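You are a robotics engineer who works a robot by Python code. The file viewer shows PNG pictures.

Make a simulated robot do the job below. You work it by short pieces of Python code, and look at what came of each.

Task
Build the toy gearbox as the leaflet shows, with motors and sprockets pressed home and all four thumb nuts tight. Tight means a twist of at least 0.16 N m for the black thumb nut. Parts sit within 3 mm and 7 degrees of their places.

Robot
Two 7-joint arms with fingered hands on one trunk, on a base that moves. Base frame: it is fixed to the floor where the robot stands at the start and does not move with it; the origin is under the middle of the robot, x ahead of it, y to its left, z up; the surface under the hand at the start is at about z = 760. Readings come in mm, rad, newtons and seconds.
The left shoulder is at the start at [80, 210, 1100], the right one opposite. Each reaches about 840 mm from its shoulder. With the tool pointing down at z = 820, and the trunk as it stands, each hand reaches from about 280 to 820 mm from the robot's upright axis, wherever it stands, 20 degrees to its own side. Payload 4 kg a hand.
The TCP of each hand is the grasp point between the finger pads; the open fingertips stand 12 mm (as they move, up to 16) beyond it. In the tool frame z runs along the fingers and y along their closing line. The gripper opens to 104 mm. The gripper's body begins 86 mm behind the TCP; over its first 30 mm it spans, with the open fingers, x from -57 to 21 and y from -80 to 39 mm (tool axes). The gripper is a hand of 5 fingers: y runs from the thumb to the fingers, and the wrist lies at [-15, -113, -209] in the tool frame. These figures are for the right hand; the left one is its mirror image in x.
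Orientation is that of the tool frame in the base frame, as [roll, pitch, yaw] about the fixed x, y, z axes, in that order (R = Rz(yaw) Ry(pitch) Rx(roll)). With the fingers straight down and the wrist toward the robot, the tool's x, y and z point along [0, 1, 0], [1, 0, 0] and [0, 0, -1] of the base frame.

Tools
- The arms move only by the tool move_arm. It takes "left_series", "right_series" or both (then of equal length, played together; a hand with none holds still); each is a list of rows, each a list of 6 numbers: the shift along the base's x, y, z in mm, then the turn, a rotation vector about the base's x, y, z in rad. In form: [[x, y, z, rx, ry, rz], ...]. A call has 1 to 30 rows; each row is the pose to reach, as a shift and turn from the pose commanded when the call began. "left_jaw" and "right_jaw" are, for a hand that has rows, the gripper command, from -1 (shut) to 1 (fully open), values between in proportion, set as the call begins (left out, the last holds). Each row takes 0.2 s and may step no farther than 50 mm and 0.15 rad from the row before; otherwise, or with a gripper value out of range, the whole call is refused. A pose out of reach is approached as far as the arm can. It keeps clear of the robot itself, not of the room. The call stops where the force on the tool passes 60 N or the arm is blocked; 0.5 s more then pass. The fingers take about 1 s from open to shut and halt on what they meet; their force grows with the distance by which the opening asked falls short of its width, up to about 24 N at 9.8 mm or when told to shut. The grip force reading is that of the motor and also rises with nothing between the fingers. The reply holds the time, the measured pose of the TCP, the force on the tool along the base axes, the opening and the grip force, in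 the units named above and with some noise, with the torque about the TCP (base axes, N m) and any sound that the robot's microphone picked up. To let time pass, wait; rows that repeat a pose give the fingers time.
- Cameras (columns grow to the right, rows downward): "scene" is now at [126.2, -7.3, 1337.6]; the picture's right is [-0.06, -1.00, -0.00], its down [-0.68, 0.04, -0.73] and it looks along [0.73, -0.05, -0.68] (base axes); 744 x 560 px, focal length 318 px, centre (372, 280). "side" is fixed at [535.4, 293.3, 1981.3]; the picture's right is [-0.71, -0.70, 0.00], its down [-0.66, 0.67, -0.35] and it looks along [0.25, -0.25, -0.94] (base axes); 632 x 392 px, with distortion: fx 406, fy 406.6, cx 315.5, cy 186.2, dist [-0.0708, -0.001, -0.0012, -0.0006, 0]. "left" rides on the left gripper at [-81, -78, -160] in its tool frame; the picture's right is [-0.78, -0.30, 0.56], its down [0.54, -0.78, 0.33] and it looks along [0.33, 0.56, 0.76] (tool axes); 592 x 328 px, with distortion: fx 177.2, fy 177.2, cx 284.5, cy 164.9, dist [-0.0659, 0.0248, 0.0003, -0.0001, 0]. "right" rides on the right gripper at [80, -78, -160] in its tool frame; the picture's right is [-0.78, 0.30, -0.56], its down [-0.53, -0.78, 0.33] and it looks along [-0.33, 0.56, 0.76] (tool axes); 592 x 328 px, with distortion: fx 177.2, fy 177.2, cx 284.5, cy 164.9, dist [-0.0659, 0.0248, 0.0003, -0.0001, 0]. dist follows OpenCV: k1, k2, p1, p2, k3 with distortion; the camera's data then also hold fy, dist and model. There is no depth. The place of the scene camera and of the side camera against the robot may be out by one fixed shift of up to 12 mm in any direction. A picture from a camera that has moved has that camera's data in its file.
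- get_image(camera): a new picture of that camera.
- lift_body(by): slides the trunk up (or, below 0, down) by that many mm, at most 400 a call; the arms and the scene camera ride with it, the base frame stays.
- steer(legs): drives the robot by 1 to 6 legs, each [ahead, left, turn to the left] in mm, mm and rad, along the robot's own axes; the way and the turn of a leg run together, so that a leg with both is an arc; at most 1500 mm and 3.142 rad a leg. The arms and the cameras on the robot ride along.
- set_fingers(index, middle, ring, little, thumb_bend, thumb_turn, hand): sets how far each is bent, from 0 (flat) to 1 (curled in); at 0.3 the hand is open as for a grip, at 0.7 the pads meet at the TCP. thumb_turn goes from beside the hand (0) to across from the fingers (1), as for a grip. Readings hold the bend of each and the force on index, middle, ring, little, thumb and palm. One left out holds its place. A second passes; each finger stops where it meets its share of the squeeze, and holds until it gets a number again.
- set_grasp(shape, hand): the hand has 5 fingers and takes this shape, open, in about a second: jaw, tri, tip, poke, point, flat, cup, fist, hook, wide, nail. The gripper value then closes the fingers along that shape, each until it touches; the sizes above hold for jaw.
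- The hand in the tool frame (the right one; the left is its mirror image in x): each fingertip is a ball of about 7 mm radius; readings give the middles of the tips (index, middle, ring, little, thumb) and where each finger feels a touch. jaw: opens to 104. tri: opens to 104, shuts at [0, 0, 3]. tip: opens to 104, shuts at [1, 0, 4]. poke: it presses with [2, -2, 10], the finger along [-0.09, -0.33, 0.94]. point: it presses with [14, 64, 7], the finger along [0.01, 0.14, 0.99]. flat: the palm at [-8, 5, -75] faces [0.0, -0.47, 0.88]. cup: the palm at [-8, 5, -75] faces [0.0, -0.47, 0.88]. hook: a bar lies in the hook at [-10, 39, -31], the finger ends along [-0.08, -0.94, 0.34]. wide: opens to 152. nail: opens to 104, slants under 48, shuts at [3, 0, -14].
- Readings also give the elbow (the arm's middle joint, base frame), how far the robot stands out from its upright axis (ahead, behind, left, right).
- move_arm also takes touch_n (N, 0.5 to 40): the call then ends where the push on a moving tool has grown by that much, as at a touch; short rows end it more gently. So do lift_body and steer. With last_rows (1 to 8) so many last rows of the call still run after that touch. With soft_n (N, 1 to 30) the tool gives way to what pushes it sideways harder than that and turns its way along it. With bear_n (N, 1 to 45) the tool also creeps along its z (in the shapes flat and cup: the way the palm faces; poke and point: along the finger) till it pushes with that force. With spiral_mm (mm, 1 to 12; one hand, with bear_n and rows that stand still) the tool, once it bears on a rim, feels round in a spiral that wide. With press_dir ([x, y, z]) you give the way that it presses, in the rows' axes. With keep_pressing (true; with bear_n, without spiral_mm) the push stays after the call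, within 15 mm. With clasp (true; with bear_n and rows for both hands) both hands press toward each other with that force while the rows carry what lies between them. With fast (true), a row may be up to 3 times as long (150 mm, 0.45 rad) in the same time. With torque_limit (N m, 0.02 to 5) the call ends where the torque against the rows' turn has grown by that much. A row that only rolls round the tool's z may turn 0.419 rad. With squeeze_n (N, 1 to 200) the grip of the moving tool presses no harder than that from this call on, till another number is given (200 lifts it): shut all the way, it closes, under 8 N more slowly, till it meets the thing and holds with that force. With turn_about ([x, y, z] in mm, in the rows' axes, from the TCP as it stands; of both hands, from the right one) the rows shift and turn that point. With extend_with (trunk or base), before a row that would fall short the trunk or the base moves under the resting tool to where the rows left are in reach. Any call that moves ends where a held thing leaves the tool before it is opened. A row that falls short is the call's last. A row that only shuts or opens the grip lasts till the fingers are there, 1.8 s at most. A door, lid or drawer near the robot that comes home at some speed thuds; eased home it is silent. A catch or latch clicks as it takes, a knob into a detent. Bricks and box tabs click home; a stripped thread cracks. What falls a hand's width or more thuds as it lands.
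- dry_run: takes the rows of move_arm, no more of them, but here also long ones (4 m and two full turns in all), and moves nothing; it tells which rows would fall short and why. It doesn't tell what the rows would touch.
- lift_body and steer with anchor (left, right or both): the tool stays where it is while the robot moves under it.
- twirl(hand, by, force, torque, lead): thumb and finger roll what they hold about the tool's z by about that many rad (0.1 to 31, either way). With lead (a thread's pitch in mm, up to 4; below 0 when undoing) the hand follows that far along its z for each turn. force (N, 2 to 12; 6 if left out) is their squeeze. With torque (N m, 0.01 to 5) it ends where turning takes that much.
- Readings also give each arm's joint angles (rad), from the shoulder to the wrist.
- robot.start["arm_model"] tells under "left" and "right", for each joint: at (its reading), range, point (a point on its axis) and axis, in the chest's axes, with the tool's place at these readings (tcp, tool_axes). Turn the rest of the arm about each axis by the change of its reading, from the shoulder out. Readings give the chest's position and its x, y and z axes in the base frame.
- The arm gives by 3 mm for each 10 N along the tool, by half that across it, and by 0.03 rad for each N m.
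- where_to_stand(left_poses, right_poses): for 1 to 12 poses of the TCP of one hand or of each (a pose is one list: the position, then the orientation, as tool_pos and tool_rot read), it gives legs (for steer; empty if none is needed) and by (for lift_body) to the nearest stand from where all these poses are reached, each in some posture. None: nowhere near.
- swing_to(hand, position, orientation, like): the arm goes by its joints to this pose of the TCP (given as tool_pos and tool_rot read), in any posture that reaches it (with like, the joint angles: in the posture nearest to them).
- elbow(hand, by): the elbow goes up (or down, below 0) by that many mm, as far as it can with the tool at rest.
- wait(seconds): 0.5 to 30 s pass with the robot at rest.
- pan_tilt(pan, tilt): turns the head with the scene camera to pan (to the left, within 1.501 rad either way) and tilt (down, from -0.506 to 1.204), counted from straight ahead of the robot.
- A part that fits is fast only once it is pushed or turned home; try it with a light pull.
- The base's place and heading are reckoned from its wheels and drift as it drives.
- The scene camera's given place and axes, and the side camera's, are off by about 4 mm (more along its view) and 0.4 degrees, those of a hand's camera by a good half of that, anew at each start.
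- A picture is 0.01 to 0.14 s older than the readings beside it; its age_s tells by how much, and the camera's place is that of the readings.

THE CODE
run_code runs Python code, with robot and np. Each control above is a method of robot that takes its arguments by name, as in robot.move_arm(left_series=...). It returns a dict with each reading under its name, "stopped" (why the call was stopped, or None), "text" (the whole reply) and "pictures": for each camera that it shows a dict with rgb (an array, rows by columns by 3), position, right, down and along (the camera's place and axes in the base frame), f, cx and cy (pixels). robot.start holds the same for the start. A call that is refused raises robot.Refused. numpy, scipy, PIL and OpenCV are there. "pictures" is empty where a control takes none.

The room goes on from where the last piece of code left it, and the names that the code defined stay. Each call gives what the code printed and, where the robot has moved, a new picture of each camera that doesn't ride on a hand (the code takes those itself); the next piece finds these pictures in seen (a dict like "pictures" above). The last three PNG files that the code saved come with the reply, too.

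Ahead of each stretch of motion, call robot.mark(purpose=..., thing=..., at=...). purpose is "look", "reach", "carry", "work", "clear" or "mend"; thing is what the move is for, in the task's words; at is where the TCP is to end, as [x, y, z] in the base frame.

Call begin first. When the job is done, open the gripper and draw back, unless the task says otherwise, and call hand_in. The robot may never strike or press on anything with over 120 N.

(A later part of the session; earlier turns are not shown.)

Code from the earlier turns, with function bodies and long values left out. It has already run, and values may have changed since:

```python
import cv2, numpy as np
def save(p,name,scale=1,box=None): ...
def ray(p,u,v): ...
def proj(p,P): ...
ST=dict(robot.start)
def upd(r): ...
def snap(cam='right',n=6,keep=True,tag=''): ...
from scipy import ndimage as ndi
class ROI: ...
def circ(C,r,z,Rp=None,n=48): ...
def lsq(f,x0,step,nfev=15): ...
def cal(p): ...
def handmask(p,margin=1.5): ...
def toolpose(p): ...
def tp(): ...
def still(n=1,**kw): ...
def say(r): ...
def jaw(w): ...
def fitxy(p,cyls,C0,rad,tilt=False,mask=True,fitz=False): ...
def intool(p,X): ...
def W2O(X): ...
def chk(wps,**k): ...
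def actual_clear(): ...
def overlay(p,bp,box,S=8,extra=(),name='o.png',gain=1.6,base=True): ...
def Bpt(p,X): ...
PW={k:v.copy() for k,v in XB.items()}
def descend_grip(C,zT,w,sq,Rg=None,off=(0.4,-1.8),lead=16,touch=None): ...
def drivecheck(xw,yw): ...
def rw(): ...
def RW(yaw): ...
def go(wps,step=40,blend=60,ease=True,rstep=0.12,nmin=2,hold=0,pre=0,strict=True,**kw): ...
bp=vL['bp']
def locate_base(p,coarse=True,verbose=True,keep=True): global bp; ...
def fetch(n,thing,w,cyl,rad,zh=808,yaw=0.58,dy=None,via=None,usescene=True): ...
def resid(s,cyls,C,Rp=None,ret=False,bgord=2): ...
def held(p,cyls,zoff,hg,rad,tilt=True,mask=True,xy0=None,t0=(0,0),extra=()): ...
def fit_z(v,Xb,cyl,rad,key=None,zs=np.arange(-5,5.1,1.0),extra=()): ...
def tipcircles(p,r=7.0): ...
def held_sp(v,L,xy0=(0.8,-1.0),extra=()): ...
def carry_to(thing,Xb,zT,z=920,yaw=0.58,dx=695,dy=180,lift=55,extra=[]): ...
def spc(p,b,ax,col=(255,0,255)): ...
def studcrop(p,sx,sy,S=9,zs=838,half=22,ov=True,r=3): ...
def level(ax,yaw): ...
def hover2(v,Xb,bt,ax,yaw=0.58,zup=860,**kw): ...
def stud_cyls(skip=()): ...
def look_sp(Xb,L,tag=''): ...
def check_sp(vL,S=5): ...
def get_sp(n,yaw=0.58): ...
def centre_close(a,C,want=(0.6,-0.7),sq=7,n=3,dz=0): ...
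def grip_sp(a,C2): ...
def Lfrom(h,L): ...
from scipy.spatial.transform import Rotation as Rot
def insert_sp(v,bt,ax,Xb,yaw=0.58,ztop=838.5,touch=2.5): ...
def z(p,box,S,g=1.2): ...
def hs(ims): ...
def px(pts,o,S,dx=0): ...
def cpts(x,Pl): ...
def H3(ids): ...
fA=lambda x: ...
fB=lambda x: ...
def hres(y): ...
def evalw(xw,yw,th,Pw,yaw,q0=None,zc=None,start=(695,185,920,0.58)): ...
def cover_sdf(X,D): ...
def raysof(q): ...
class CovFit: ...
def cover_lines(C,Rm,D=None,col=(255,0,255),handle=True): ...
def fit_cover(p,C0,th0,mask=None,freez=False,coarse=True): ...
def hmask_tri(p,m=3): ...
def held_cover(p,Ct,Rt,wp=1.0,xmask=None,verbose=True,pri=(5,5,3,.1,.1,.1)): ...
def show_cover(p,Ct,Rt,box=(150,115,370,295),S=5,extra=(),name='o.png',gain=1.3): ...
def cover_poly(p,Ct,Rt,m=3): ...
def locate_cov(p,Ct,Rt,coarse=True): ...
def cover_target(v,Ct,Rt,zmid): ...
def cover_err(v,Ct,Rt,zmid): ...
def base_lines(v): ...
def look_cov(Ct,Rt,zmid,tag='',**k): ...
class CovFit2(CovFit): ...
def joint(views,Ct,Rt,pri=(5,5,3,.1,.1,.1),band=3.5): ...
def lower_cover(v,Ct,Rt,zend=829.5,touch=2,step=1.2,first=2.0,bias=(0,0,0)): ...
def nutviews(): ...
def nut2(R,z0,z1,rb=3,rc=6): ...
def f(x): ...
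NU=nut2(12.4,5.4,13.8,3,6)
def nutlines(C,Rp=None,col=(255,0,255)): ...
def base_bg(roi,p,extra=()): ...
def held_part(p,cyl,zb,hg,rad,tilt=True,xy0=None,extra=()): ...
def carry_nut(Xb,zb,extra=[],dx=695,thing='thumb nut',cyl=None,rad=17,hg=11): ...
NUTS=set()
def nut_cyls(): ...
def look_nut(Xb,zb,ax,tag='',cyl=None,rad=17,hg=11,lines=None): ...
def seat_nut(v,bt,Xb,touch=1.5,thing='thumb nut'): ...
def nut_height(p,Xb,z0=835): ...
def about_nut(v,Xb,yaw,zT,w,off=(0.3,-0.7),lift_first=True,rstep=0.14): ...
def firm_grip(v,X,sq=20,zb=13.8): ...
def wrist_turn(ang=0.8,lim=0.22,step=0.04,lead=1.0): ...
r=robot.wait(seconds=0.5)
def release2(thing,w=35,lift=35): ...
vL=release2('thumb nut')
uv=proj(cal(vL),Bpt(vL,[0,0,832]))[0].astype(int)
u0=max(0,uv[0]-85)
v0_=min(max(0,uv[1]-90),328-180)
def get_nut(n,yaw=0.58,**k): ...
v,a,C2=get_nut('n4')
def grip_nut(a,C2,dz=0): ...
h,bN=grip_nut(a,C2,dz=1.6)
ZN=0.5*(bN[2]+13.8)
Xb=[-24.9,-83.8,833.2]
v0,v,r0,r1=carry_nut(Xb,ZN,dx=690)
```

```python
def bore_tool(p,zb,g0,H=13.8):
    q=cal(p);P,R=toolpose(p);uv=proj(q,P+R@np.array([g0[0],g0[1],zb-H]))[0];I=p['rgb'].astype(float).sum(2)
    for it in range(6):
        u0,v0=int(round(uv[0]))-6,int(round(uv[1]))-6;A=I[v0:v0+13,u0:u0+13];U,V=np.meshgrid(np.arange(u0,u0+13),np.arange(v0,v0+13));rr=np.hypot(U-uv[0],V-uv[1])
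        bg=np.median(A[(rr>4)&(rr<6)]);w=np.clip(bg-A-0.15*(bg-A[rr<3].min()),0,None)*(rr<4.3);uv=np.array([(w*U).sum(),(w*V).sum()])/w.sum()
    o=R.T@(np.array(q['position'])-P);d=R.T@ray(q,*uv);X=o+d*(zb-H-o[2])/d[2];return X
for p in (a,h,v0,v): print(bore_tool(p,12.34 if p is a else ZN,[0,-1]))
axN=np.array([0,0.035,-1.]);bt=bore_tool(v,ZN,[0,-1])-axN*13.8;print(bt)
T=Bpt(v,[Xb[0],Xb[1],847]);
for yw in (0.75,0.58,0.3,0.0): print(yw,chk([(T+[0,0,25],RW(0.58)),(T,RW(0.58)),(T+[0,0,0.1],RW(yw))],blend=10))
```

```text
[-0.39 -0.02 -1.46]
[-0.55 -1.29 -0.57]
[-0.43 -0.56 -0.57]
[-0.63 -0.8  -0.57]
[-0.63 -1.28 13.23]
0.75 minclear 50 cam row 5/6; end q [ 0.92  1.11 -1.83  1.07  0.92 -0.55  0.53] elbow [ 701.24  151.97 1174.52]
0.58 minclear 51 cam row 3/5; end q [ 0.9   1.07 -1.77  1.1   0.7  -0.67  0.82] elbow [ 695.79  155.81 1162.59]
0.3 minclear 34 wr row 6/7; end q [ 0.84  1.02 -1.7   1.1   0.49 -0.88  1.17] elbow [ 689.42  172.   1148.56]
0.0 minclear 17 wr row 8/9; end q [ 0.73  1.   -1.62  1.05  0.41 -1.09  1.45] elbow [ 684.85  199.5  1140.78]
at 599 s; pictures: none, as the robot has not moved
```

```python
def look_nut2(Xb,zb,ax,g0,tag=''):
    v=snap(n=12,tag=tag);locate_base(v,False);P,R=toolpose(v)
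    top=bore_tool(v,zb,g0);b,_,it=held_part(v,NU,zb,11,17,tilt=False,extra=nut_cyls());top2=intool(v,P+R@b+[0,0,13.8]);print('bore',top,'outline',top2)
    bt=(0.6*top+0.4*top2)-np.array(ax)*13.8;Cb=P+R@bt;print('target - part',Bpt(v,Xb)-Cb)
    ex=nutlines(Cb)+[(circ(Cb,3,0),(255,0,0))]+[(circ(Bpt(v,[Xb[0],Xb[1],z_]),3,0),(0,255,0)) for z_ in (833.2,839)]
    save(hs([overlay(v,bp,(235,170,305,245),7,e_,name=None,gain=1.8,base=False) for e_ in ([],ex)]),'h.png');return v,bt
hover2(v,[Xb[0],Xb[1],844.5],bt,axN,zup=860)
v,bt=look_nut2([Xb[0],Xb[1],839.5],ZN,axN,[-0.5,-0.8],'nut hover')
```

```text
minclear 47 cam row 3/5; end q [ 0.93  1.07 -1.77  1.15  0.64 -0.67  0.87] elbow [ 694.73  148.37 1162.49]
t=601.0 P=[866.61 505.38 859.28] tilt=[0.029, 0.021] yaw=0.664 F=[-0.1, -0.7, -0.3] Tq=[-0.02, -0.02, 0.04] w=21.3 ff=[6.6, 0.0, 0.0, 0.0, 6.6, 0.0] el=[694.3, 145.4, 1162.5] q=[0.94, 1.07, -1.77, 1.17, 0.62, -0.68, 0.88]  
{'up': 85, 'fore': 57, 'wr': 59, 'hand': 79, 'cam': 44}
base: shift [-1.27 -1.08] dth -0.0003 dz -0.14 tilt [ 1.37 -0.55] corr 0.963
held: grip pt [-0.18 -0.84  2.29] tips mid [-0.4  -2.35  3.55] bottom [-0.16 -1.23 13.28] axis tool [-0.002, 0.035, -0.999] rms 5.9
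bore [-0.57 -0.65 -0.57] outline [-0.18 -0.74 -0.51]
target - part [-0.68 -1.56 -6.76]
at 601 s; pictures: scene, side, h.png
```

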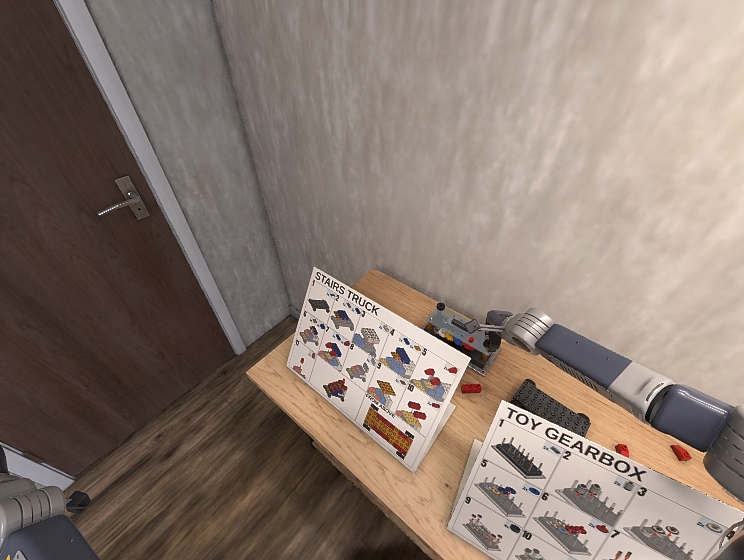

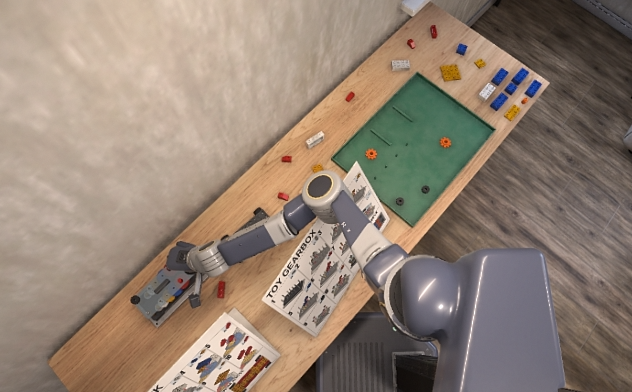

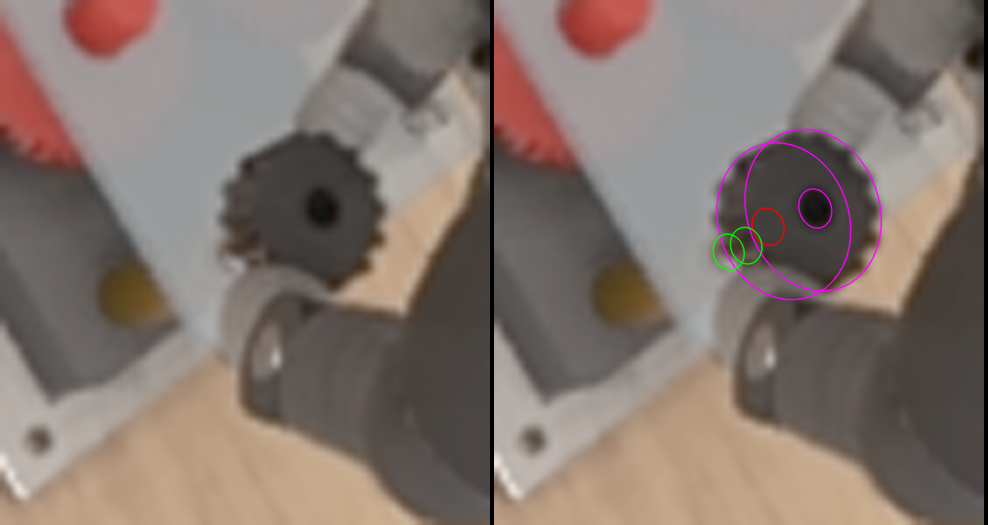

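```python
v2=seat_nut(v,bt,Xb);nut_height(v2,Xb)
save(hs([z(p,(245,175,305,235),8,2) for p in (v,v2)]),'o.png')
```

```text
d [-0.68 -1.56 -6.76]
t=603.6 P=[866.21 502.62 849.64] tilt=[0.028, 0.018] yaw=0.663 F=[0.4, 1.6, -3.2] Tq=[-0.03, 0.02, 0.03] w=20.6 ff=[7.1, 0.0, 0.0, 0.0, 6.2, 0.2] el=[691.6, 145.1, 1157.8] q=[0.94, 1.05, -1.77, 1.15, 0.61, -0.67, 0.87] STOP:stopped in row 11 (right hand): the force on the tool changed by as much as was asked; the commanded pose now lies on the row's line, as far along as the tool got stopped in row 11 (right hand): the force on the tool changed by as much as was asked; the commanded pose now lies on the row's line, as far along as the tool got
base: shift [ 0.01 -1.02] dth -0.001 dz -0.53 tilt [-0.9 -0.4] corr 0.961
axis err / bottom z [  0.03  -0.43 836.81] [[-0.1, 11.0, 4.5], None, None, None, [-0.1, -12.8, 1.8]]
nut bottom z if on axis 837.57 5.6
 free xy [-0.09 -0.26] 5.5
at 604 s; pictures: scene, side, o.png
```

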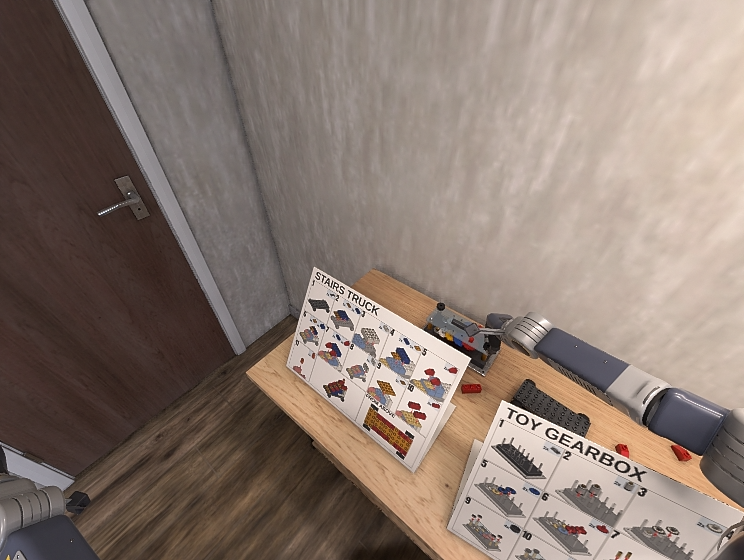

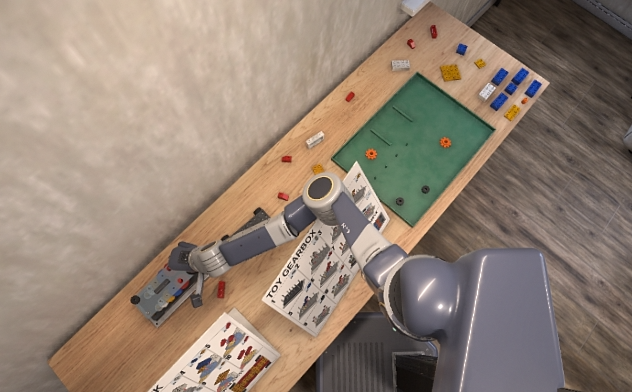

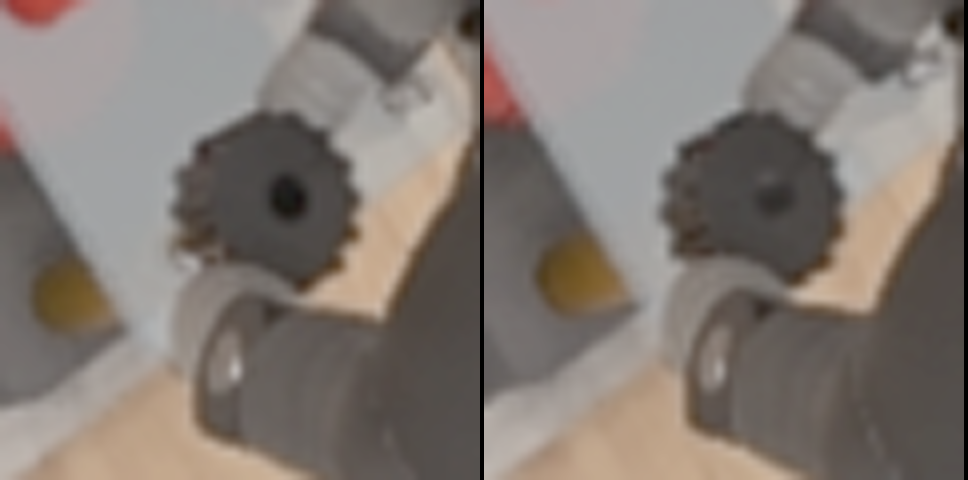

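```python
def spin(by,lead=0.85,torque=0.07,force=6):
    P,R=tp();robot.mark(purpose='work',thing='thumb nut',at=list(P-[0,0,lead*by/6.283]))
    r=robot.twirl(hand='right',by=by,force=force,lead=lead,torque=torque);say(r);print(r['stopped'],ST['right_fingertips'][0],ST['right_fingertips'][4],r.get('right_touch'),r.get('right_mean force'))
    v=snap(n=12,tag='twirl');locate_base(v,False);X=nut_height(v,Xb,834);print('nut in tool',intool(v,X))
    save(hs([z(v,(245,175,305,235),7,2),overlay(v,bp,(245,175,305,235),7,nutlines(X)+tipcircles(v),name=None,base=False,gain=2)]),'o.png');return v,X,r
v3,X,r=spin(21)
```

```text
t=655.2 P=[867.92 502.99 847.33] tilt=[0.03, 0.021] yaw=0.663 F=[-0.1, -1.0, 0.6] Tq=[-0.01, -0.02, 0.01] w=30.0 ff=[0.0, 0.0, 0.0, 0.0, 0.0, 0.0] el=[692.1, 146.2, 1157.0] q=[0.94, 1.05, -1.77, 1.15, 0.6, -0.66, 0.87] STOP:the twist at the wrist rose to the torque asked for fingers rolled: 19.408 | strokes: 26 | stopped: the twist at the wrist rose to the torque asked for
the twist at the wrist rose to the torque asked for [-0.4, 21.3, 4.1] [-0.6, -23.7, 2.1] None None
base: shift [1.86 1.24] dth 0.0011 dz -1.63 tilt [ 1.69 -1.57] corr 0.96
nut bottom z if on axis 833.68 8.4
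 free xy [ 0.02 -0.26] 8.2
nut in tool [ 0.5  -0.71 15.43]
at 655 s; pictures: scene, side, o.png
```

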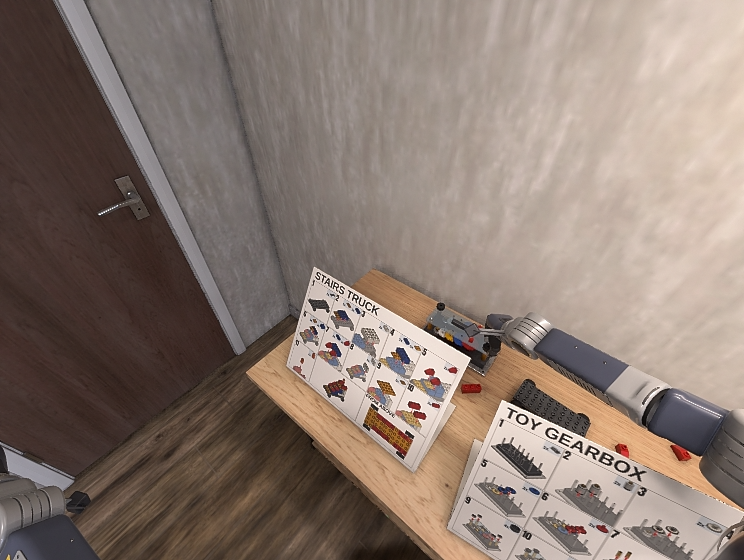

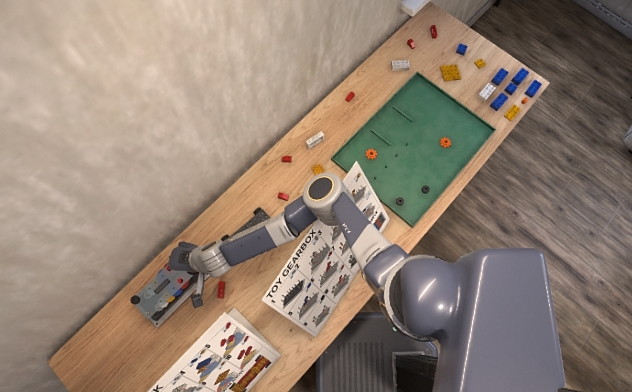

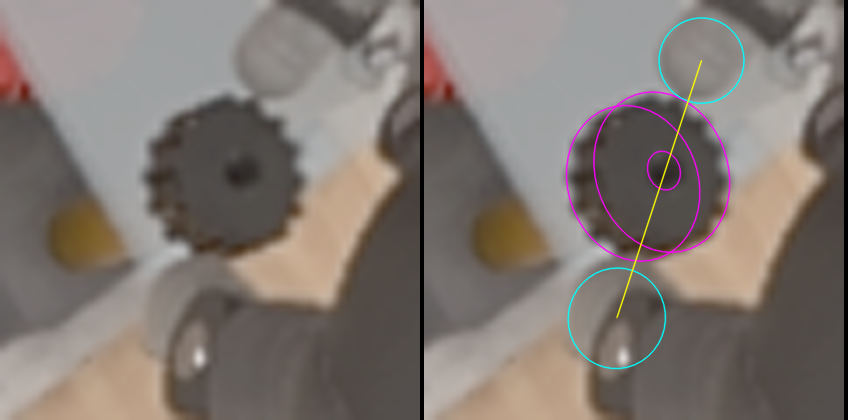

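```python
P,R=tp()
for yw in (1.4,1.2,1.0,0.8,0.3,0.2): print(yw,chk([(P+[0,0,0.1],RW(yw))]))
```

```text
1.4 minclear 48 cam row 1/9; end q [ 0.86  1.08 -1.63  0.76  1.84 -0.73 -1.  ] elbow [ 697.65  168.94 1163.45]
1.2 minclear 48 cam row 2/8; end q [ 0.91  1.11 -1.75  0.89  1.69 -0.58 -0.62] elbow [ 700.77  155.92 1172.23]
1.0 minclear 48 cam row 1/6; end q [ 0.92  1.15 -1.87  0.98  1.42 -0.47 -0.1 ] elbow [ 706.79  152.98 1186.35]
0.8 minclear 49 cam row 0/4; end q [ 0.92  1.13 -1.86  1.05  1.02 -0.51  0.44] elbow [ 704.47  152.19 1181.25]
0.3 minclear 35 wr row 4/5; end q [ 0.85  1.01 -1.68  1.11  0.47 -0.88  1.15] elbow [ 686.98  170.76 1144.49]
0.2 minclear 27 wr row 5/6; end q [ 0.82  0.99 -1.65  1.09  0.43 -0.95  1.25] elbow [ 684.92  178.87 1140.5 ]
at 655 s; pictures: none, as the robot has not moved
```

```python
robot.mark(purpose='work',thing='thumb nut',at=list(Bpt(v3,[Xb[0],Xb[1],847])))
about_nut(v3,Xb,1.2,847.5,32,lift_first=False)
v5=snap(n=12,tag='regrip');locate_base(v5,False);X=nut_height(v5,Xb,833);print('nut in tool',intool(v5,X),actual_clear())
firm_grip(v5,X,zb=14.0)
g0=snap(n=8,tag='firm')
r=wrist_turn(0.96,0.26)
g1=snap(n=8,tag='turned')
save(hs([z(p,(245,175,305,235),8,2) for p in (g0,g1)]),'o.png')
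```

```text
minclear 48 cam row 1/6; end q [ 0.9   1.11 -1.75  0.88  1.7  -0.57 -0.62] elbow [ 700.79  157.47 1171.88]
t=656.8 P=[866.67 506.22 845.72] tilt=[-0.003, -0.004] yaw=1.286 F=[0.0, -0.2, 0.1] Tq=[0.02, 0.01, 0.03] w=32.2 ff=[0.0, 0.1, 0.0, 0.1, 0.1, 0.1] el=[700.5, 153.0, 1174.2] q=[0.91, 1.11, -1.75, 0.9, 1.66, -0.58, -0.59]  
base: shift [-0.97  1.35] dth 0.0023 dz -1.43 tilt [-1.98 -0.47] corr 0.957
nut bottom z if on axis 833.0 10.3
 free xy [ 0.33 -0.75] 8.2
nut in tool [-0.56 -1.35 13.99] {'up': 94, 'fore': 74, 'wr': 128, 'hand': 142, 'cam': 63}
t=658.4 P=[867.44 503.89 846.  ] tilt=[-0.002, -0.004] yaw=1.282 F=[-0.8, 0.1, -0.5] Tq=[0.02, 0.0, -0.02] w=17.3 ff=[18.2, 0.0, 0.1, 0.0, 18.4, 0.0] el=[701.7, 155.0, 1172.6] q=[0.91, 1.11, -1.74, 0.9, 1.66, -0.58, -0.59]  
[-0.9, 14.9, 4.0] [1.3, -18.1, 3.5] [[0.2, 10.5, 3.7], None, None, None, [-0.3, -12.8, 3.2]] [-0.04, 0.27, 0.09]
minclear 30 wr row 8/9; end q [ 0.82  1.07 -1.78  1.09  0.52 -0.89  1.3 ] elbow [ 698.76  181.23 1163.78]
t=664.4 P=[866.5  502.59 846.68] tilt=[-0.001, -0.0] yaw=0.326 F=[1.4, -0.5, 0.1] Tq=[0.0, -0.02, 0.14] w=16.8 ff=[18.8, 0.1, 0.0, 0.0, 16.0, 0.0] el=[700.7, 180.2, 1164.5] q=[0.82, 1.08, -1.79, 1.12, 0.52, -0.89, 1.31]  
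turned [0.001, -0.003, -0.956] [2.3, 15.7, 3.1] [5.2, -16.5, 2.0] [[2.3, 10.6, 4.2], None, None, None, [4.0, -12.1, 3.7]]
at 664 s; pictures: scene, side, o.png
```

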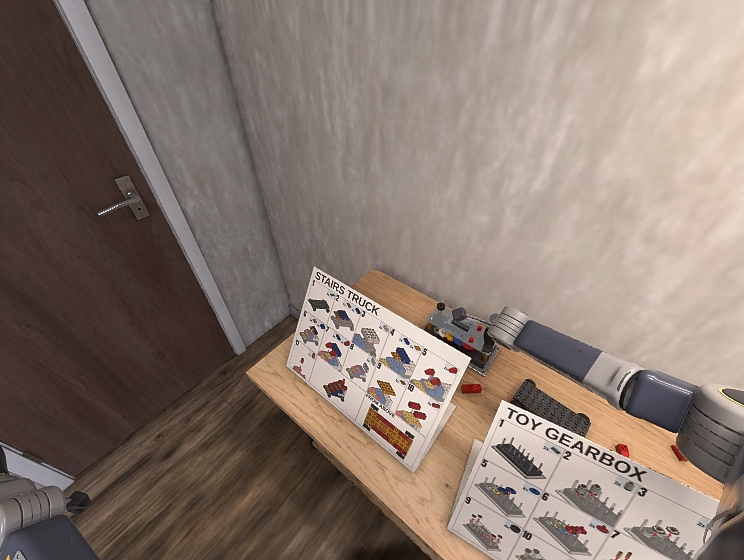

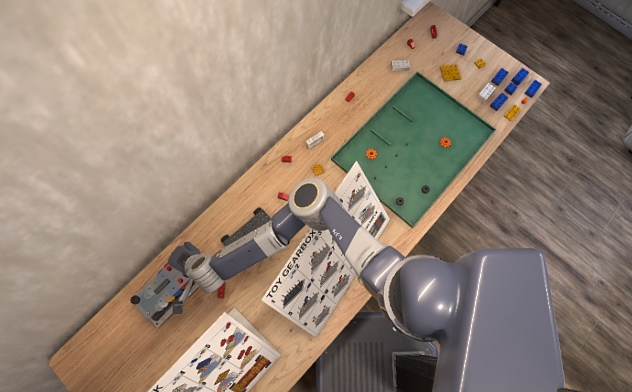

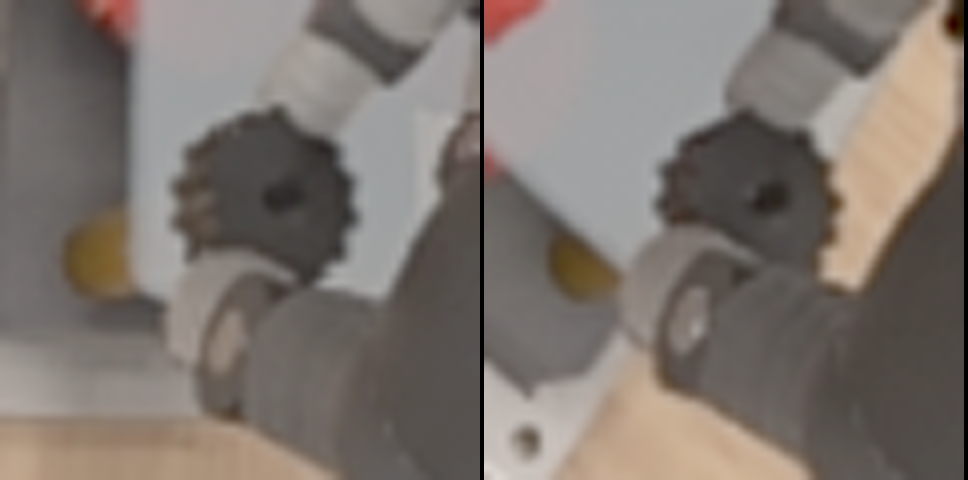

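```python
def rib_profile(p,X,r=12.2):
    q=cal(p);th=np.linspace(0,2*np.pi,360,endpoint=False);Xs=X+np.c_[r*np.cos(th),r*np.sin(th),np.full(360,13.3)];uv=proj(q,Xs)
    I=np.log(p['rgb'].astype(float).sum(2)+30);s=ndi.map_coordinates(I,[uv[:,1],uv[:,0]],order=3)
    m=ndi.map_coordinates(handmask(p,-0.5).astype(float),[uv[:,1],uv[:,0]],order=0)
    dv=(X-np.array(q['position']))[:2];dv/=np.linalg.norm(dv);far=(np.cos(th)*dv[0]+np.sin(th)*dv[1])>-0.1
    return th,s,m*far
def rib_phase(p,X,N=14):
    th,s,w=rib_profile(p,X);hp_=(s-ndi.gaussian_filter1d(s*w,12,mode='wrap')/(ndi.gaussian_filter1d(w,12,mode='wrap')+1e-6))*w
    c=np.sum(-hp_*np.exp(1j*N*th))/max(w.sum(),1);return np.angle(c)/N,abs(c)
def nut_xy(p,z0=833.0):
    if 'bp' not in p: locate_base(p,False,verbose=False)
    X=Bpt(p,[Xb[0],Xb[1],z0]);roi=ROI(cal(p),X+[0,0,10],17,mask=handmask(p,0.5));base_bg(roi,p,nut_cyls())
    x2,e2=lsq(lambda y:roi.resid(NU,X+[y[0],y[1],0]),[0.,0.],.3,20);return X+[x2[0],x2[1],0]
Xs_={k:nut_xy(p) for k,p in dict(v3=v3,v5=v5,g0=g0,g1=g1).items()}
for N in (12,13,14,15,16): print(N,[np.round(rib_phase(p,Xs_[k],N),3).tolist() for k,p in dict(v3=v3,v5=v5,g0=g0,g1=g1).items()])
print(intool(g0,Xs_['g0']),intool(g1,Xs_['g1']))
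```

```text
12 [[0.239, 0.036], [0.083, 0.036], [-0.06, 0.067], [-0.258, 0.045]]
13 [[-0.1, 0.06], [-0.129, 0.056], [-0.07, 0.117], [0.192, 0.117]]
14 [[-0.089, 0.139], [-0.088, 0.145], [-0.07, 0.152], [0.125, 0.173]]
15 [[-0.093, 0.13], [-0.057, 0.138], [-0.068, 0.145], [0.067, 0.185]]
16 [[-0.103, 0.051], [-0.036, 0.059], [-0.069, 0.107], [0.016, 0.148]]
[ 0.03 -0.49 13.74] [ 0.15 -1.23 13.53]
at 664 s; pictures: none, as the robot has not moved
```

```python
def step_tighten(target=0.24,maxang=0.96,step=0.16,lim=0.3):
    P0,R0=tp();p=snap(n=6,keep=False);X=nut_xy(p);ph0=rib_phase(p,X)[0];tot=0;ta=R0@np.array([0.3,-0.7,0]);log=[];ims=[z(p,(250,178,300,228),4,2)]
    for k in range(int(round(maxang/step))):
        n=int(round(step/0.04));R=tp()[1];ta=R@np.array([0.3,-0.7,0])
        r=robot.move_arm(right_series=[[0,0,0,0,0,-0.04*(i+1)] for i in range(n)],torque_limit=lim,turn_about=list(map(float,ta)));upd(r)
        p=snap(n=6,keep=False);X=nut_xy(p);ph=rib_phase(p,X)[0];dp=(ph-ph0+step*0.5+np.pi/14)%(2*np.pi/14)-np.pi/14-step*0.5;tot+=dp;ph0=ph
        w=Rot.from_matrix(tp()[1]@R0.T).as_rotvec()[2];ims.append(z(p,(250,178,300,228),4,2))
        print(f"t={r['time']} wrist {w:.2f} nut {tot:.2f} Tq {r['right_wrist_torque']} F {r['right_force']} ff {r['right_finger forces'][0]},{r['right_finger forces'][4]} tips {r['right_fingertips'][0]} {r['right_fingertips'][4]}",r['stopped'] or '')
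        if r['right_wrist_torque'][2]>=target or r['stopped']: break
    save(hs(ims),'o.png');return r
say(still(1,right_jaw=jaw(32)))
p=snap(n=10,tag='open');locate_base(p,False);print('phase after opening',rib_phase(p,nut_xy(p)))
about_nut(p,Xb,1.2,847.2,32,lift_first=False)
v5=snap(n=12,tag='regrip');locate_base(v5,False);X=nut_xy(v5);print('nut in tool',intool(v5,X),rib_phase(v5,X))
firm_grip(v5,X,zb=13.8)
r=step_tighten()
```

```text
t=665.9 P=[866.99 503.03 846.04] tilt=[-0.002, -0.002] yaw=0.324 F=[-0.4, 0.6, 0.3] Tq=[0.02, 0.0, 0.0] w=33.3 ff=[0.0, 0.1, 0.0, 0.0, 0.1, 0.1] el=[700.7, 180.2, 1164.5] q=[0.82, 1.08, -1.79, 1.12, 0.52, -0.9, 1.31]  
base: shift [0.27 0.9 ] dth 0.0024 dz -0.74 tilt [ 1.11 -0.79] corr 0.933
phase after opening (np.float64(0.09723752557864265), np.float64(0.1401858355531748))
minclear 38 wr row 0/8; end q [ 0.9   1.13 -1.8   0.89  1.74 -0.55 -0.62] elbow [ 704.33  157.82 1179.28]
t=668.2 P=[866.93 503.32 846.32] tilt=[-0.004, 0.002] yaw=1.290 F=[-0.6, -0.1, -0.9] Tq=[0.02, -0.01, 0.01] w=31.9 ff=[0.1, 0.0, 0.1, 0.0, 0.1, 0.0] el=[701.7, 157.5, 1176.6] q=[0.91, 1.13, -1.79, 0.9, 1.73, -0.56, -0.62]  
base: shift [ 1.16 -0.63] dth 0.0007 dz -1.1 tilt [-2.77 -1.55] corr 0.955
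nut in tool [-0.79 -1.08 14.21] (np.float64(0.11436165572885816), np.float64(0.14060250812611302))
t=669.9 P=[868.4  502.46 844.87] tilt=[-0.005, 0.005] yaw=1.288 F=[1.2, 1.6, -1.1] Tq=[0.06, 0.01, -0.02] w=16.8 ff=[20.1, 0.0, 0.0, 0.0, 19.2, 0.0] el=[699.9, 155.8, 1176.9] q=[0.91, 1.13, -1.78, 0.9, 1.73, -0.56, -0.62]  
[2.0, 15.3, 3.8] [0.9, -16.7, 2.9] [[1.9, 12.7, 4.9], None, None, None, [0.4, -11.8, 3.2]] [0.35, 0.55, -0.02]
t=671.3 wrist -0.16 nut -0.00 Tq [0.04, -0.05, 0.12] F [-0.6, 0.2, -0.2] ff 19.1,18.8 tips [2.0, 15.3, 3.8] [-0.2, -16.7, 3.2] 
t=672.8 wrist -0.32 nut -0.12 Tq [0.02, 0.04, 0.2] F [0.7, 0.7, 0.1] ff 20.4,19.9 tips [3.3, 14.3, 4.3] [-0.5, -18.2, 2.3] 
t=674.1 wrist -0.48 nut -0.20 Tq [0.05, -0.02, 0.19] F [1.0, 4.3, -1.3] ff 21.8,16.4 tips [2.6, 15.5, 5.1] [3.8, -17.8, 3.4] 
t=675.1 wrist -0.63 nut -0.33 Tq [0.02, 0.02, 0.24] F [-1.5, 1.7, -1.0] ff 20.4,18.3 tips [2.5, 14.8, 4.3] [4.6, -17.2, 3.4]
at 675 s; pictures: scene, side, o.png
```

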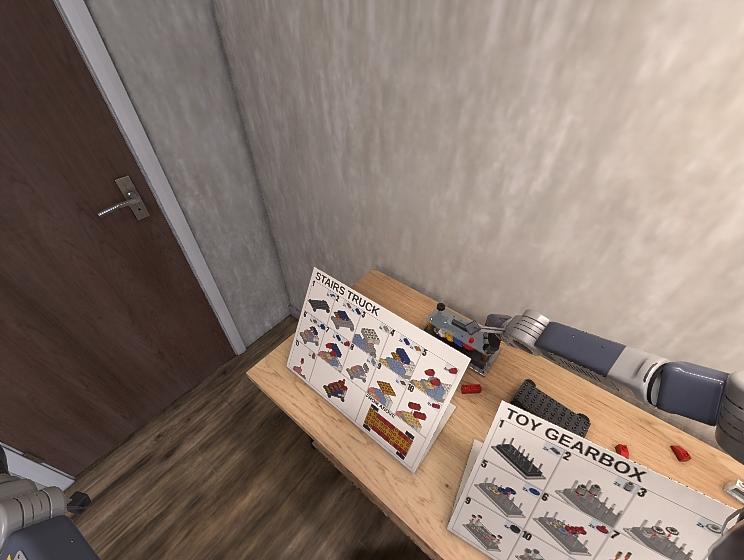

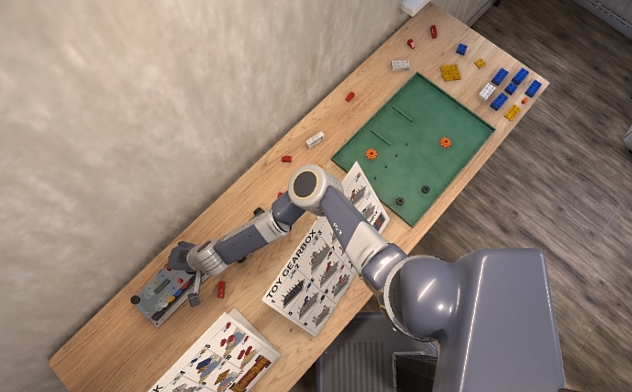

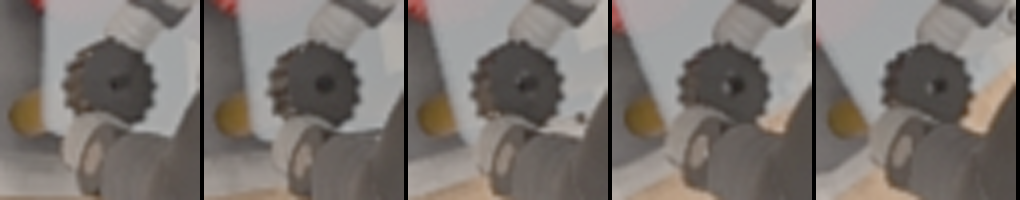

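```python
vL=release2('thumb nut');NUTS.add((-1,-1))
def show_base(vL,name='h.png',S=4):
    uv=proj(cal(vL),Bpt(vL,[0,0,832]))[0].astype(int);u0=max(0,uv[0]-95);v0_=min(max(0,uv[1]-100),328-200)
    overlay(vL,bp,(u0,v0_,u0+190,v0_+200),S,[l for sx,sy in NUTS for l in nutlines(Bpt(vL,[24.9*sx,83.8*sy,833]))],base=False,gain=1.5,name=name)
show_base(vL)
X=PW['n2'];print(evalw(235,X[1]-165,0.8,[X[0],X[1],777],0.58)[:2],evalw(235,PW['n1'][1]-160,0.8,[PW['n1'][0],PW['n1'][1],777],0.4)[:2])
v,a,C2=get_nut('n2',yaw=0.65)
```

```text
t=677.0 P=[867.93 502.22 846.5 ] tilt=[-0.001, 0.004] yaw=0.649 F=[0.4, -0.5, 0.1] Tq=[0.0, -0.02, -0.02] w=36.0 ff=[0.0, 0.0, 0.0, 0.0, 0.1, 0.0] el=[714.1, 163.9, 1198.9] q=[0.88, 1.19, -1.96, 1.12, 0.74, -0.59, 1.02]  
minclear 53 cam row 0/5; end q [ 0.88  1.35 -1.92  1.14  1.01 -0.64  0.82] elbow [ 725.25  163.33 1245.59]
t=678.4 P=[898.71 506.44 920.98] tilt=[0.0, 0.003] yaw=0.657 F=[-0.4, 0.1, 0.5] Tq=[0.04, 0.0, -0.01] w=36.0 ff=[0.1, 0.1, 0.0, 0.0, 0.1, 0.1] el=[726.2, 161.4, 1246.1] q=[0.88, 1.36, -1.93, 1.15, 1.01, -0.64, 0.84]  
{'up': 170, 'fore': 134, 'wr': 117, 'hand': 133, 'cam': 95}
base: shift [-0.47 -0.56] dth 0.0008 dz 1.13 tilt [ 0.93 -1.7 ] corr 0.979
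(array([ 1.12,  0.7 , -2.4 ,  1.69, -0.21, -1.18,  1.71]), {'up': 467, 'fore': 263, 'wr': 246, 'hand': 143, 'cam': 208, 'box': 112}) (array([ 1.08,  0.72, -2.32,  1.65, -0.14, -1.24,  1.8 ]), {'up': 373, 'fore': 180, 'wr': 163, 'hand': 53, 'cam': 136, 'box': 31})
drive clearance (np.float64(59.057260275064635), 'cam')
leg [-461.49 -455.72    0.  ] world [ 225.89 -402.41] 0.769 None
t=682.6 P=[ 931.16 -137.31  920.68] tilt=[-0.001, -0.002] yaw=0.650 F=[-0.1, -0.2, 0.0] Tq=[0.02, 0.01, 0.0] w=36.0 ff=[0.1, 0.0, 0.0, 0.0, 0.1, 0.0] el=[757.8, -479.5, 1247.4] q=[0.88, 1.36, -1.93, 1.15, 1.01, -0.65, 0.84]  
scene: shift [-3.01 -3.  ] 9.1
minclear 107 cam row 1/12; end q [ 1.09  0.83 -2.42  1.8  -0.14 -1.16  1.69] elbow [ 685.54 -516.06 1113.95]
t=686.0 P=[ 599.68 -193.12  806.92] tilt=[-0.002, -0.003] yaw=0.728 F=[-1.1, 0.3, -0.3] Tq=[0.02, 0.02, 0.02] w=35.8 ff=[0.1, 0.1, 0.0, 0.0, 0.1, 0.0] el=[687.8, -512.1, 1112.5] q=[1.07, 0.83, -2.4, 1.81, -0.13, -1.18, 1.68]  
hand: [ 599.95 -195.03  763.7 ] vs expected [ 0.42 -0.42] 4.0
{'up': 465, 'fore': 275, 'wr': 258, 'hand': 148, 'cam': 226}
t=687.1 P=[ 598.25 -196.67  776.65] tilt=[-0.001, 0.002] yaw=0.734 F=[-0.1, 0.5, -0.1] Tq=[0.0, 0.0, 0.03] w=35.8 ff=[0.0, 0.1, 0.0, 0.0, 0.0, 0.0] el=[681.2, -511.2, 1105.4] q=[1.06, 0.8, -2.44, 1.71, -0.18, -1.11, 1.74]  
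[-0.5, 24.4, 3.7] [0.1, -26.3, 2.1] part in tool [ 0.05  2.35 12.95]
in tool [ 0.32 -0.16 12.95] 4.369589466077339
at 687 s; pictures: scene, side, h.png, o.png
```

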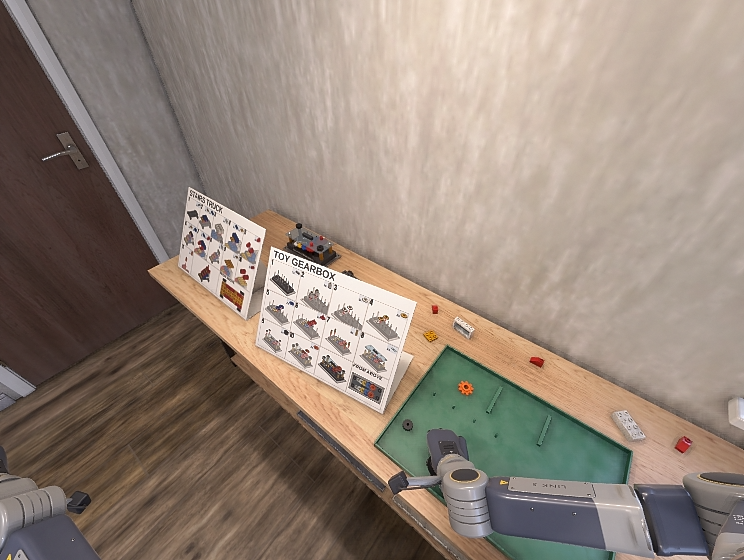

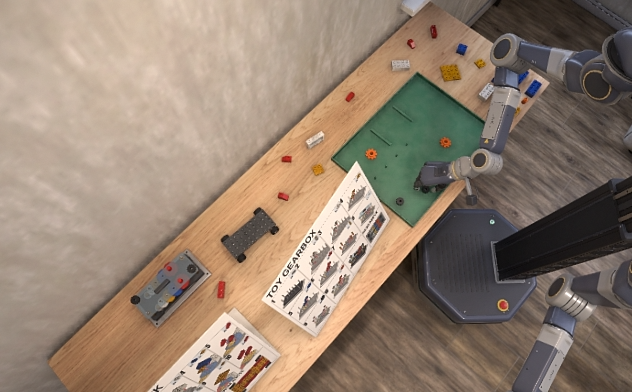

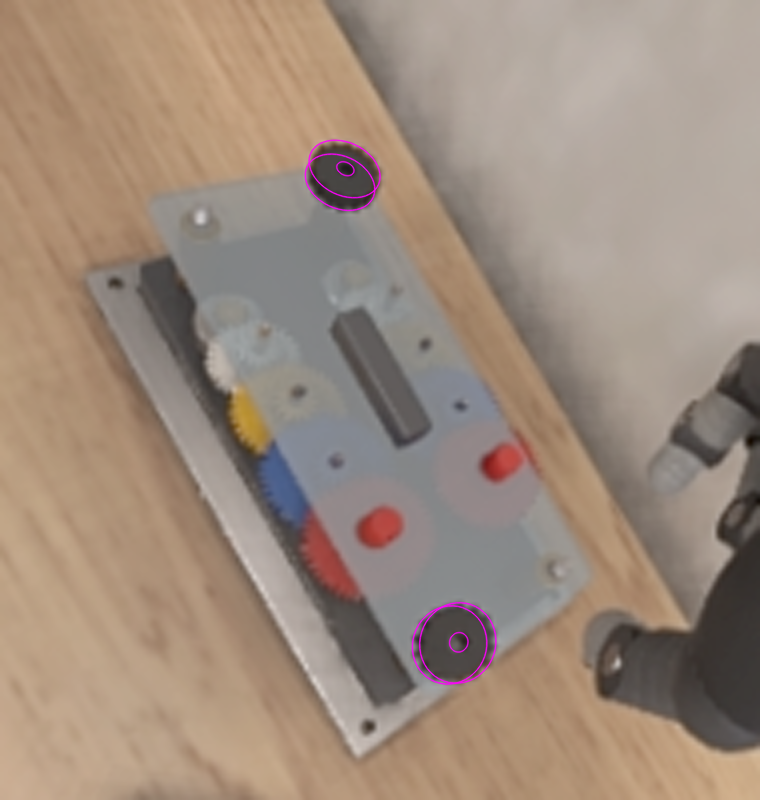

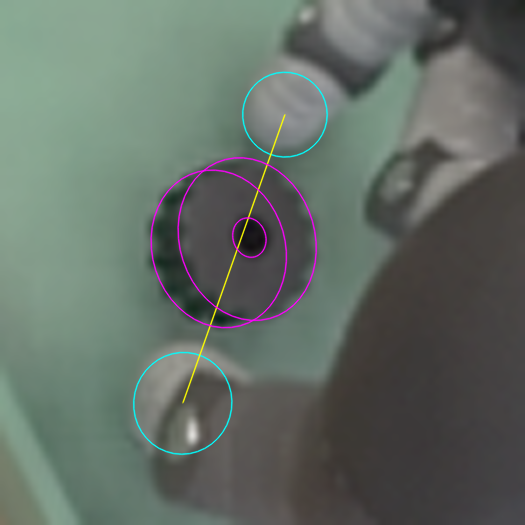

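```python
za=intool(a,C2)[2]
h,bN=grip_nut(a,C2,dz=0.7);ZN=0.5*(bN[2]+za+0.7);print(ZN)
assert min(ST['right_finger forces'][0],ST['right_finger forces'][4])>1.5
Xb=[24.9,-83.8,833.2]
P,R=tp()
v0,v,r0,r1=carry_nut(Xb,ZN,dx=700,extra=[(P+[150,-5,115],None)])
save(hs([z(p,(258,183,294,219),8,2.2) for p in (a,h,v0,v)]),'o.png')
top=bore_tool(v,ZN,r1[0][:2]);print([bore_tool(p,ZN,top[:2]) for p in (h,v0,v)])
axN=np.array([0,0.03,-1.]);bt=top-axN*13.8
hover2(v,[Xb[0],Xb[1],844.5],bt,axN,zup=860)
v,bt=look_nut2([Xb[0],Xb[1],839.5],ZN,axN,top[:2],'nut hover')
```

```text
shift [0.6 0.3 0.7]
t=688.8 P=[ 601.18 -195.24  776.79] tilt=[-0.001, 0.003] yaw=0.734 F=[0.1, 0.0, 0.9] Tq=[0.01, -0.02, 0.0] w=18.6 ff=[7.1, 0.0, 0.0, 0.1, 7.1, 0.1] el=[680.1, -511.6, 1105.7] q=[1.06, 0.8, -2.44, 1.71, -0.18, -1.1, 1.74]  
[1.2, 16.3, 4.2] [0.1, -19.1, 3.2] sep 35.4 [[1.1, 10.5, 4.9], None, None, None, [1.4, -13.2, 2.9]]
no tilt [ 1.35 -1.24 13.08] 3.5440783537151193
13.36728905329668
minclear 109 cam row 10/13; end q [ 0.82  1.44 -2.08  1.09  1.14 -0.53  0.87] elbow [ 760.88 -456.59 1273.4 ]
t=693.1 P=[ 936.08 -131.14  915.97] tilt=[0.009, 0.001] yaw=0.664 F=[-0.3, 0.5, -0.5] Tq=[-0.01, -0.01, 0.01] w=18.8 ff=[6.0, 0.0, 0.1, 0.0, 6.0, 0.0] el=[760.3, -461.9, 1273.7] q=[0.83, 1.44, -2.08, 1.11, 1.09, -0.54, 0.91]  
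[0.7, 15.3, 4.3] [1.4, -20.1, 3.1] [[1.6, 10.4, 4.1], None, None, None, [1.9, -13.7, 3.4]]
held: grip pt [ 2.3  -1.46  2.37] tips mid [ 1.05 -2.4   3.7 ] bottom [ 2.83 -2.47 13.31] axis tool [-0.048, 0.092, -0.995] rms 9.5
drive clearance (np.float64(48.25050342393857), 'cam')
leg [456.15 450.53   0.02] world [234.82 240.88] 0.784 None
t=697.2 P=[884.25 516.44 915.14] tilt=[0.003, -0.001] yaw=0.683 F=[0.0, 0.3, 0.8] Tq=[0.01, 0.02, -0.02] w=18.9 ff=[3.9, 0.1, 0.0, 0.0, 3.9, 0.0] el=[720.2, 186.5, 1273.9] q=[0.83, 1.44, -2.07, 1.11, 1.11, -0.54, 0.89]  
[0.3, 15.5, 4.4] [0.3, -19.4, 2.6] [[1.2, 10.9, 4.0], None, None, None, [1.3, -12.4, 3.3]]
base: shift [-6.4  7.6] dth 0.0038 dz 0.04 tilt [-0.57 -2.09] corr 0.974
held: grip pt [ 1.49 -0.6   2.37] tips mid [ 0.3  -1.95  3.5 ] bottom [ 1.68 -1.96 13.28] axis tool [-0.017, 0.123, -0.992] rms 7.8
[array([ 1.02, -0.66, -0.43]), array([ 2.07, -0.83, -0.43]), array([ 1.25, -0.4 , -0.43])]
minclear 88 cam row 0/5; end q [ 0.76  1.28 -2.1   0.86  1.12 -0.4   0.81] elbow [ 707.67  204.01 1230.33]
t=698.7 P=[908.47 512.91 856.97] tilt=[0.021, 0.02] yaw=0.670 F=[0.0, 0.0, -0.3] Tq=[0.0, 0.01, 0.0] w=19.5 ff=[3.8, 0.0, 0.1, 0.0, 4.1, 0.1] el=[707.8, 203.1, 1230.5] q=[0.77, 1.29, -2.1, 0.88, 1.11, -0.4, 0.82]  
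{'up': 151, 'fore': 108, 'wr': 103, 'hand': 123, 'cam': 97}
base: shift [0.04 0.82] dth 0.0016 dz 0.11 tilt [-1.26  1.07] corr 0.974
held: grip pt [ 2.07 -1.54  2.38] tips mid [ 0.3  -1.95  3.5 ] bottom [ 2.04 -1.86 13.38] axis tool [0.003, 0.029, -1.0] rms 6.9
bore [ 1.24 -1.21 -0.43] outline [ 2.08 -1.46 -0.42]
target - part [ 0.96  0.14 -3.88]
at 699 s; pictures: scene, side, o.png, h.png
```

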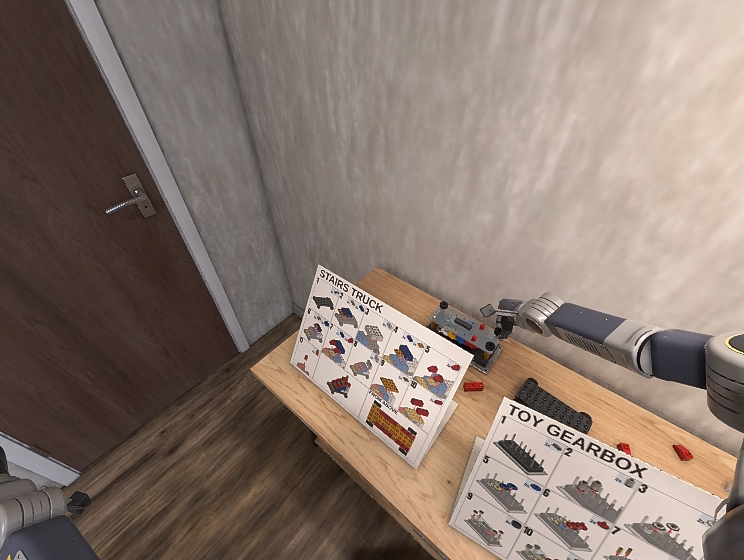

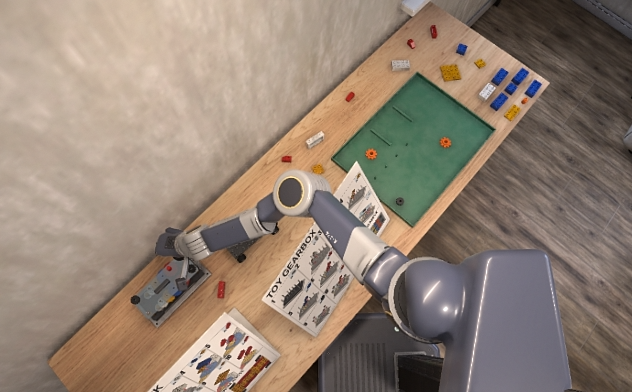

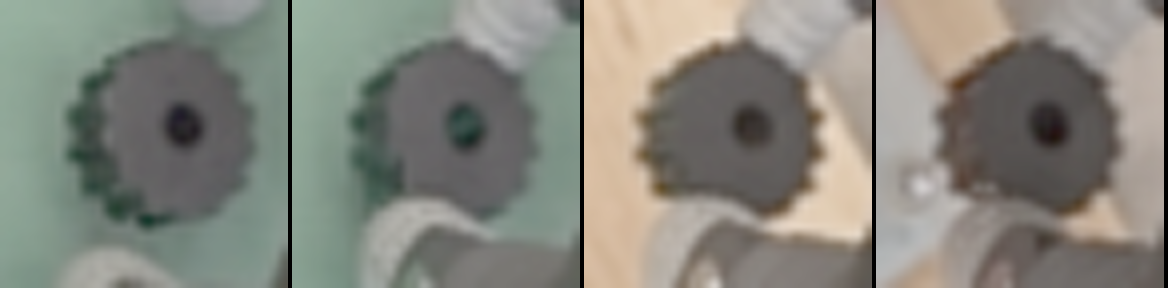

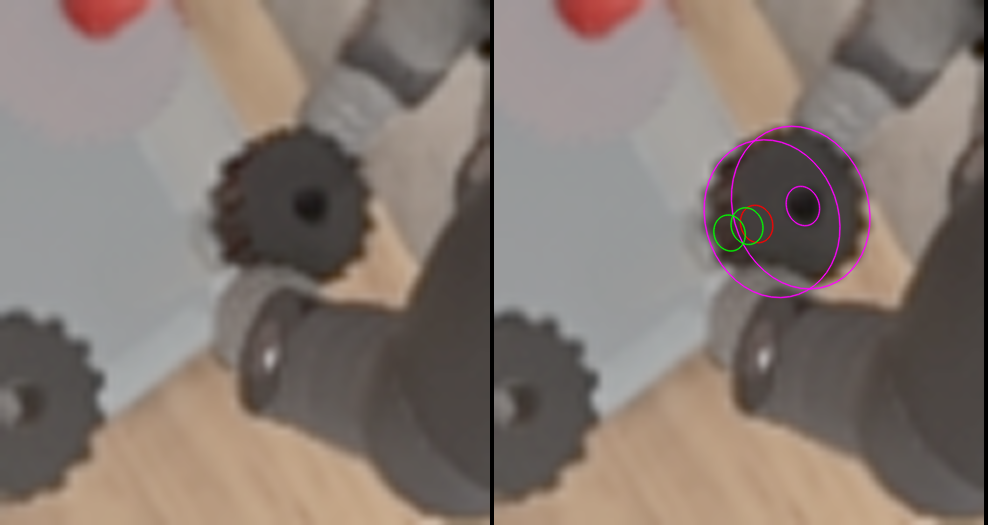

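```python
v2=seat_nut(v,bt,Xb);nut_height(v2,Xb)
save(hs([z(p,(245,175,305,235),8,2) for p in (v,v2)]),'o.png')
```

```text
d [ 0.96  0.14 -3.88]
t=702.1 P=[909.93 512.74 850.09] tilt=[0.02, 0.02] yaw=0.669 F=[-0.2, -0.5, -0.6] Tq=[0.0, 0.02, -0.01] w=17.0 ff=[3.6, 0.1, 0.0, 0.0, 4.0, 0.1] el=[708.2, 203.6, 1223.7] q=[0.76, 1.27, -2.09, 0.86, 1.12, -0.39, 0.8] STOP:stopped in row 15 (right hand): the force on the tool changed by as much as was asked; the commanded pose now lies on the row's line, as far along as the tool got stopped in row 15 (right hand): the force on the tool changed by as much as was asked; the commanded pose now lies on the row's line, as far along as the tool got
base: shift [0.56 0.53] dth -0.0012 dz 0.22 tilt [-0.99  1.49] corr 0.972
axis err / bottom z [ -1.27  -0.05 836.44] [[0.5, 10.8, 4.4], None, None, None, [0.7, -13.4, 2.7]]
nut bottom z if on axis 836.47 6.5
 free xy [ 0.05 -0.04] 6.5
at 702 s; pictures: scene, side, o.png
```

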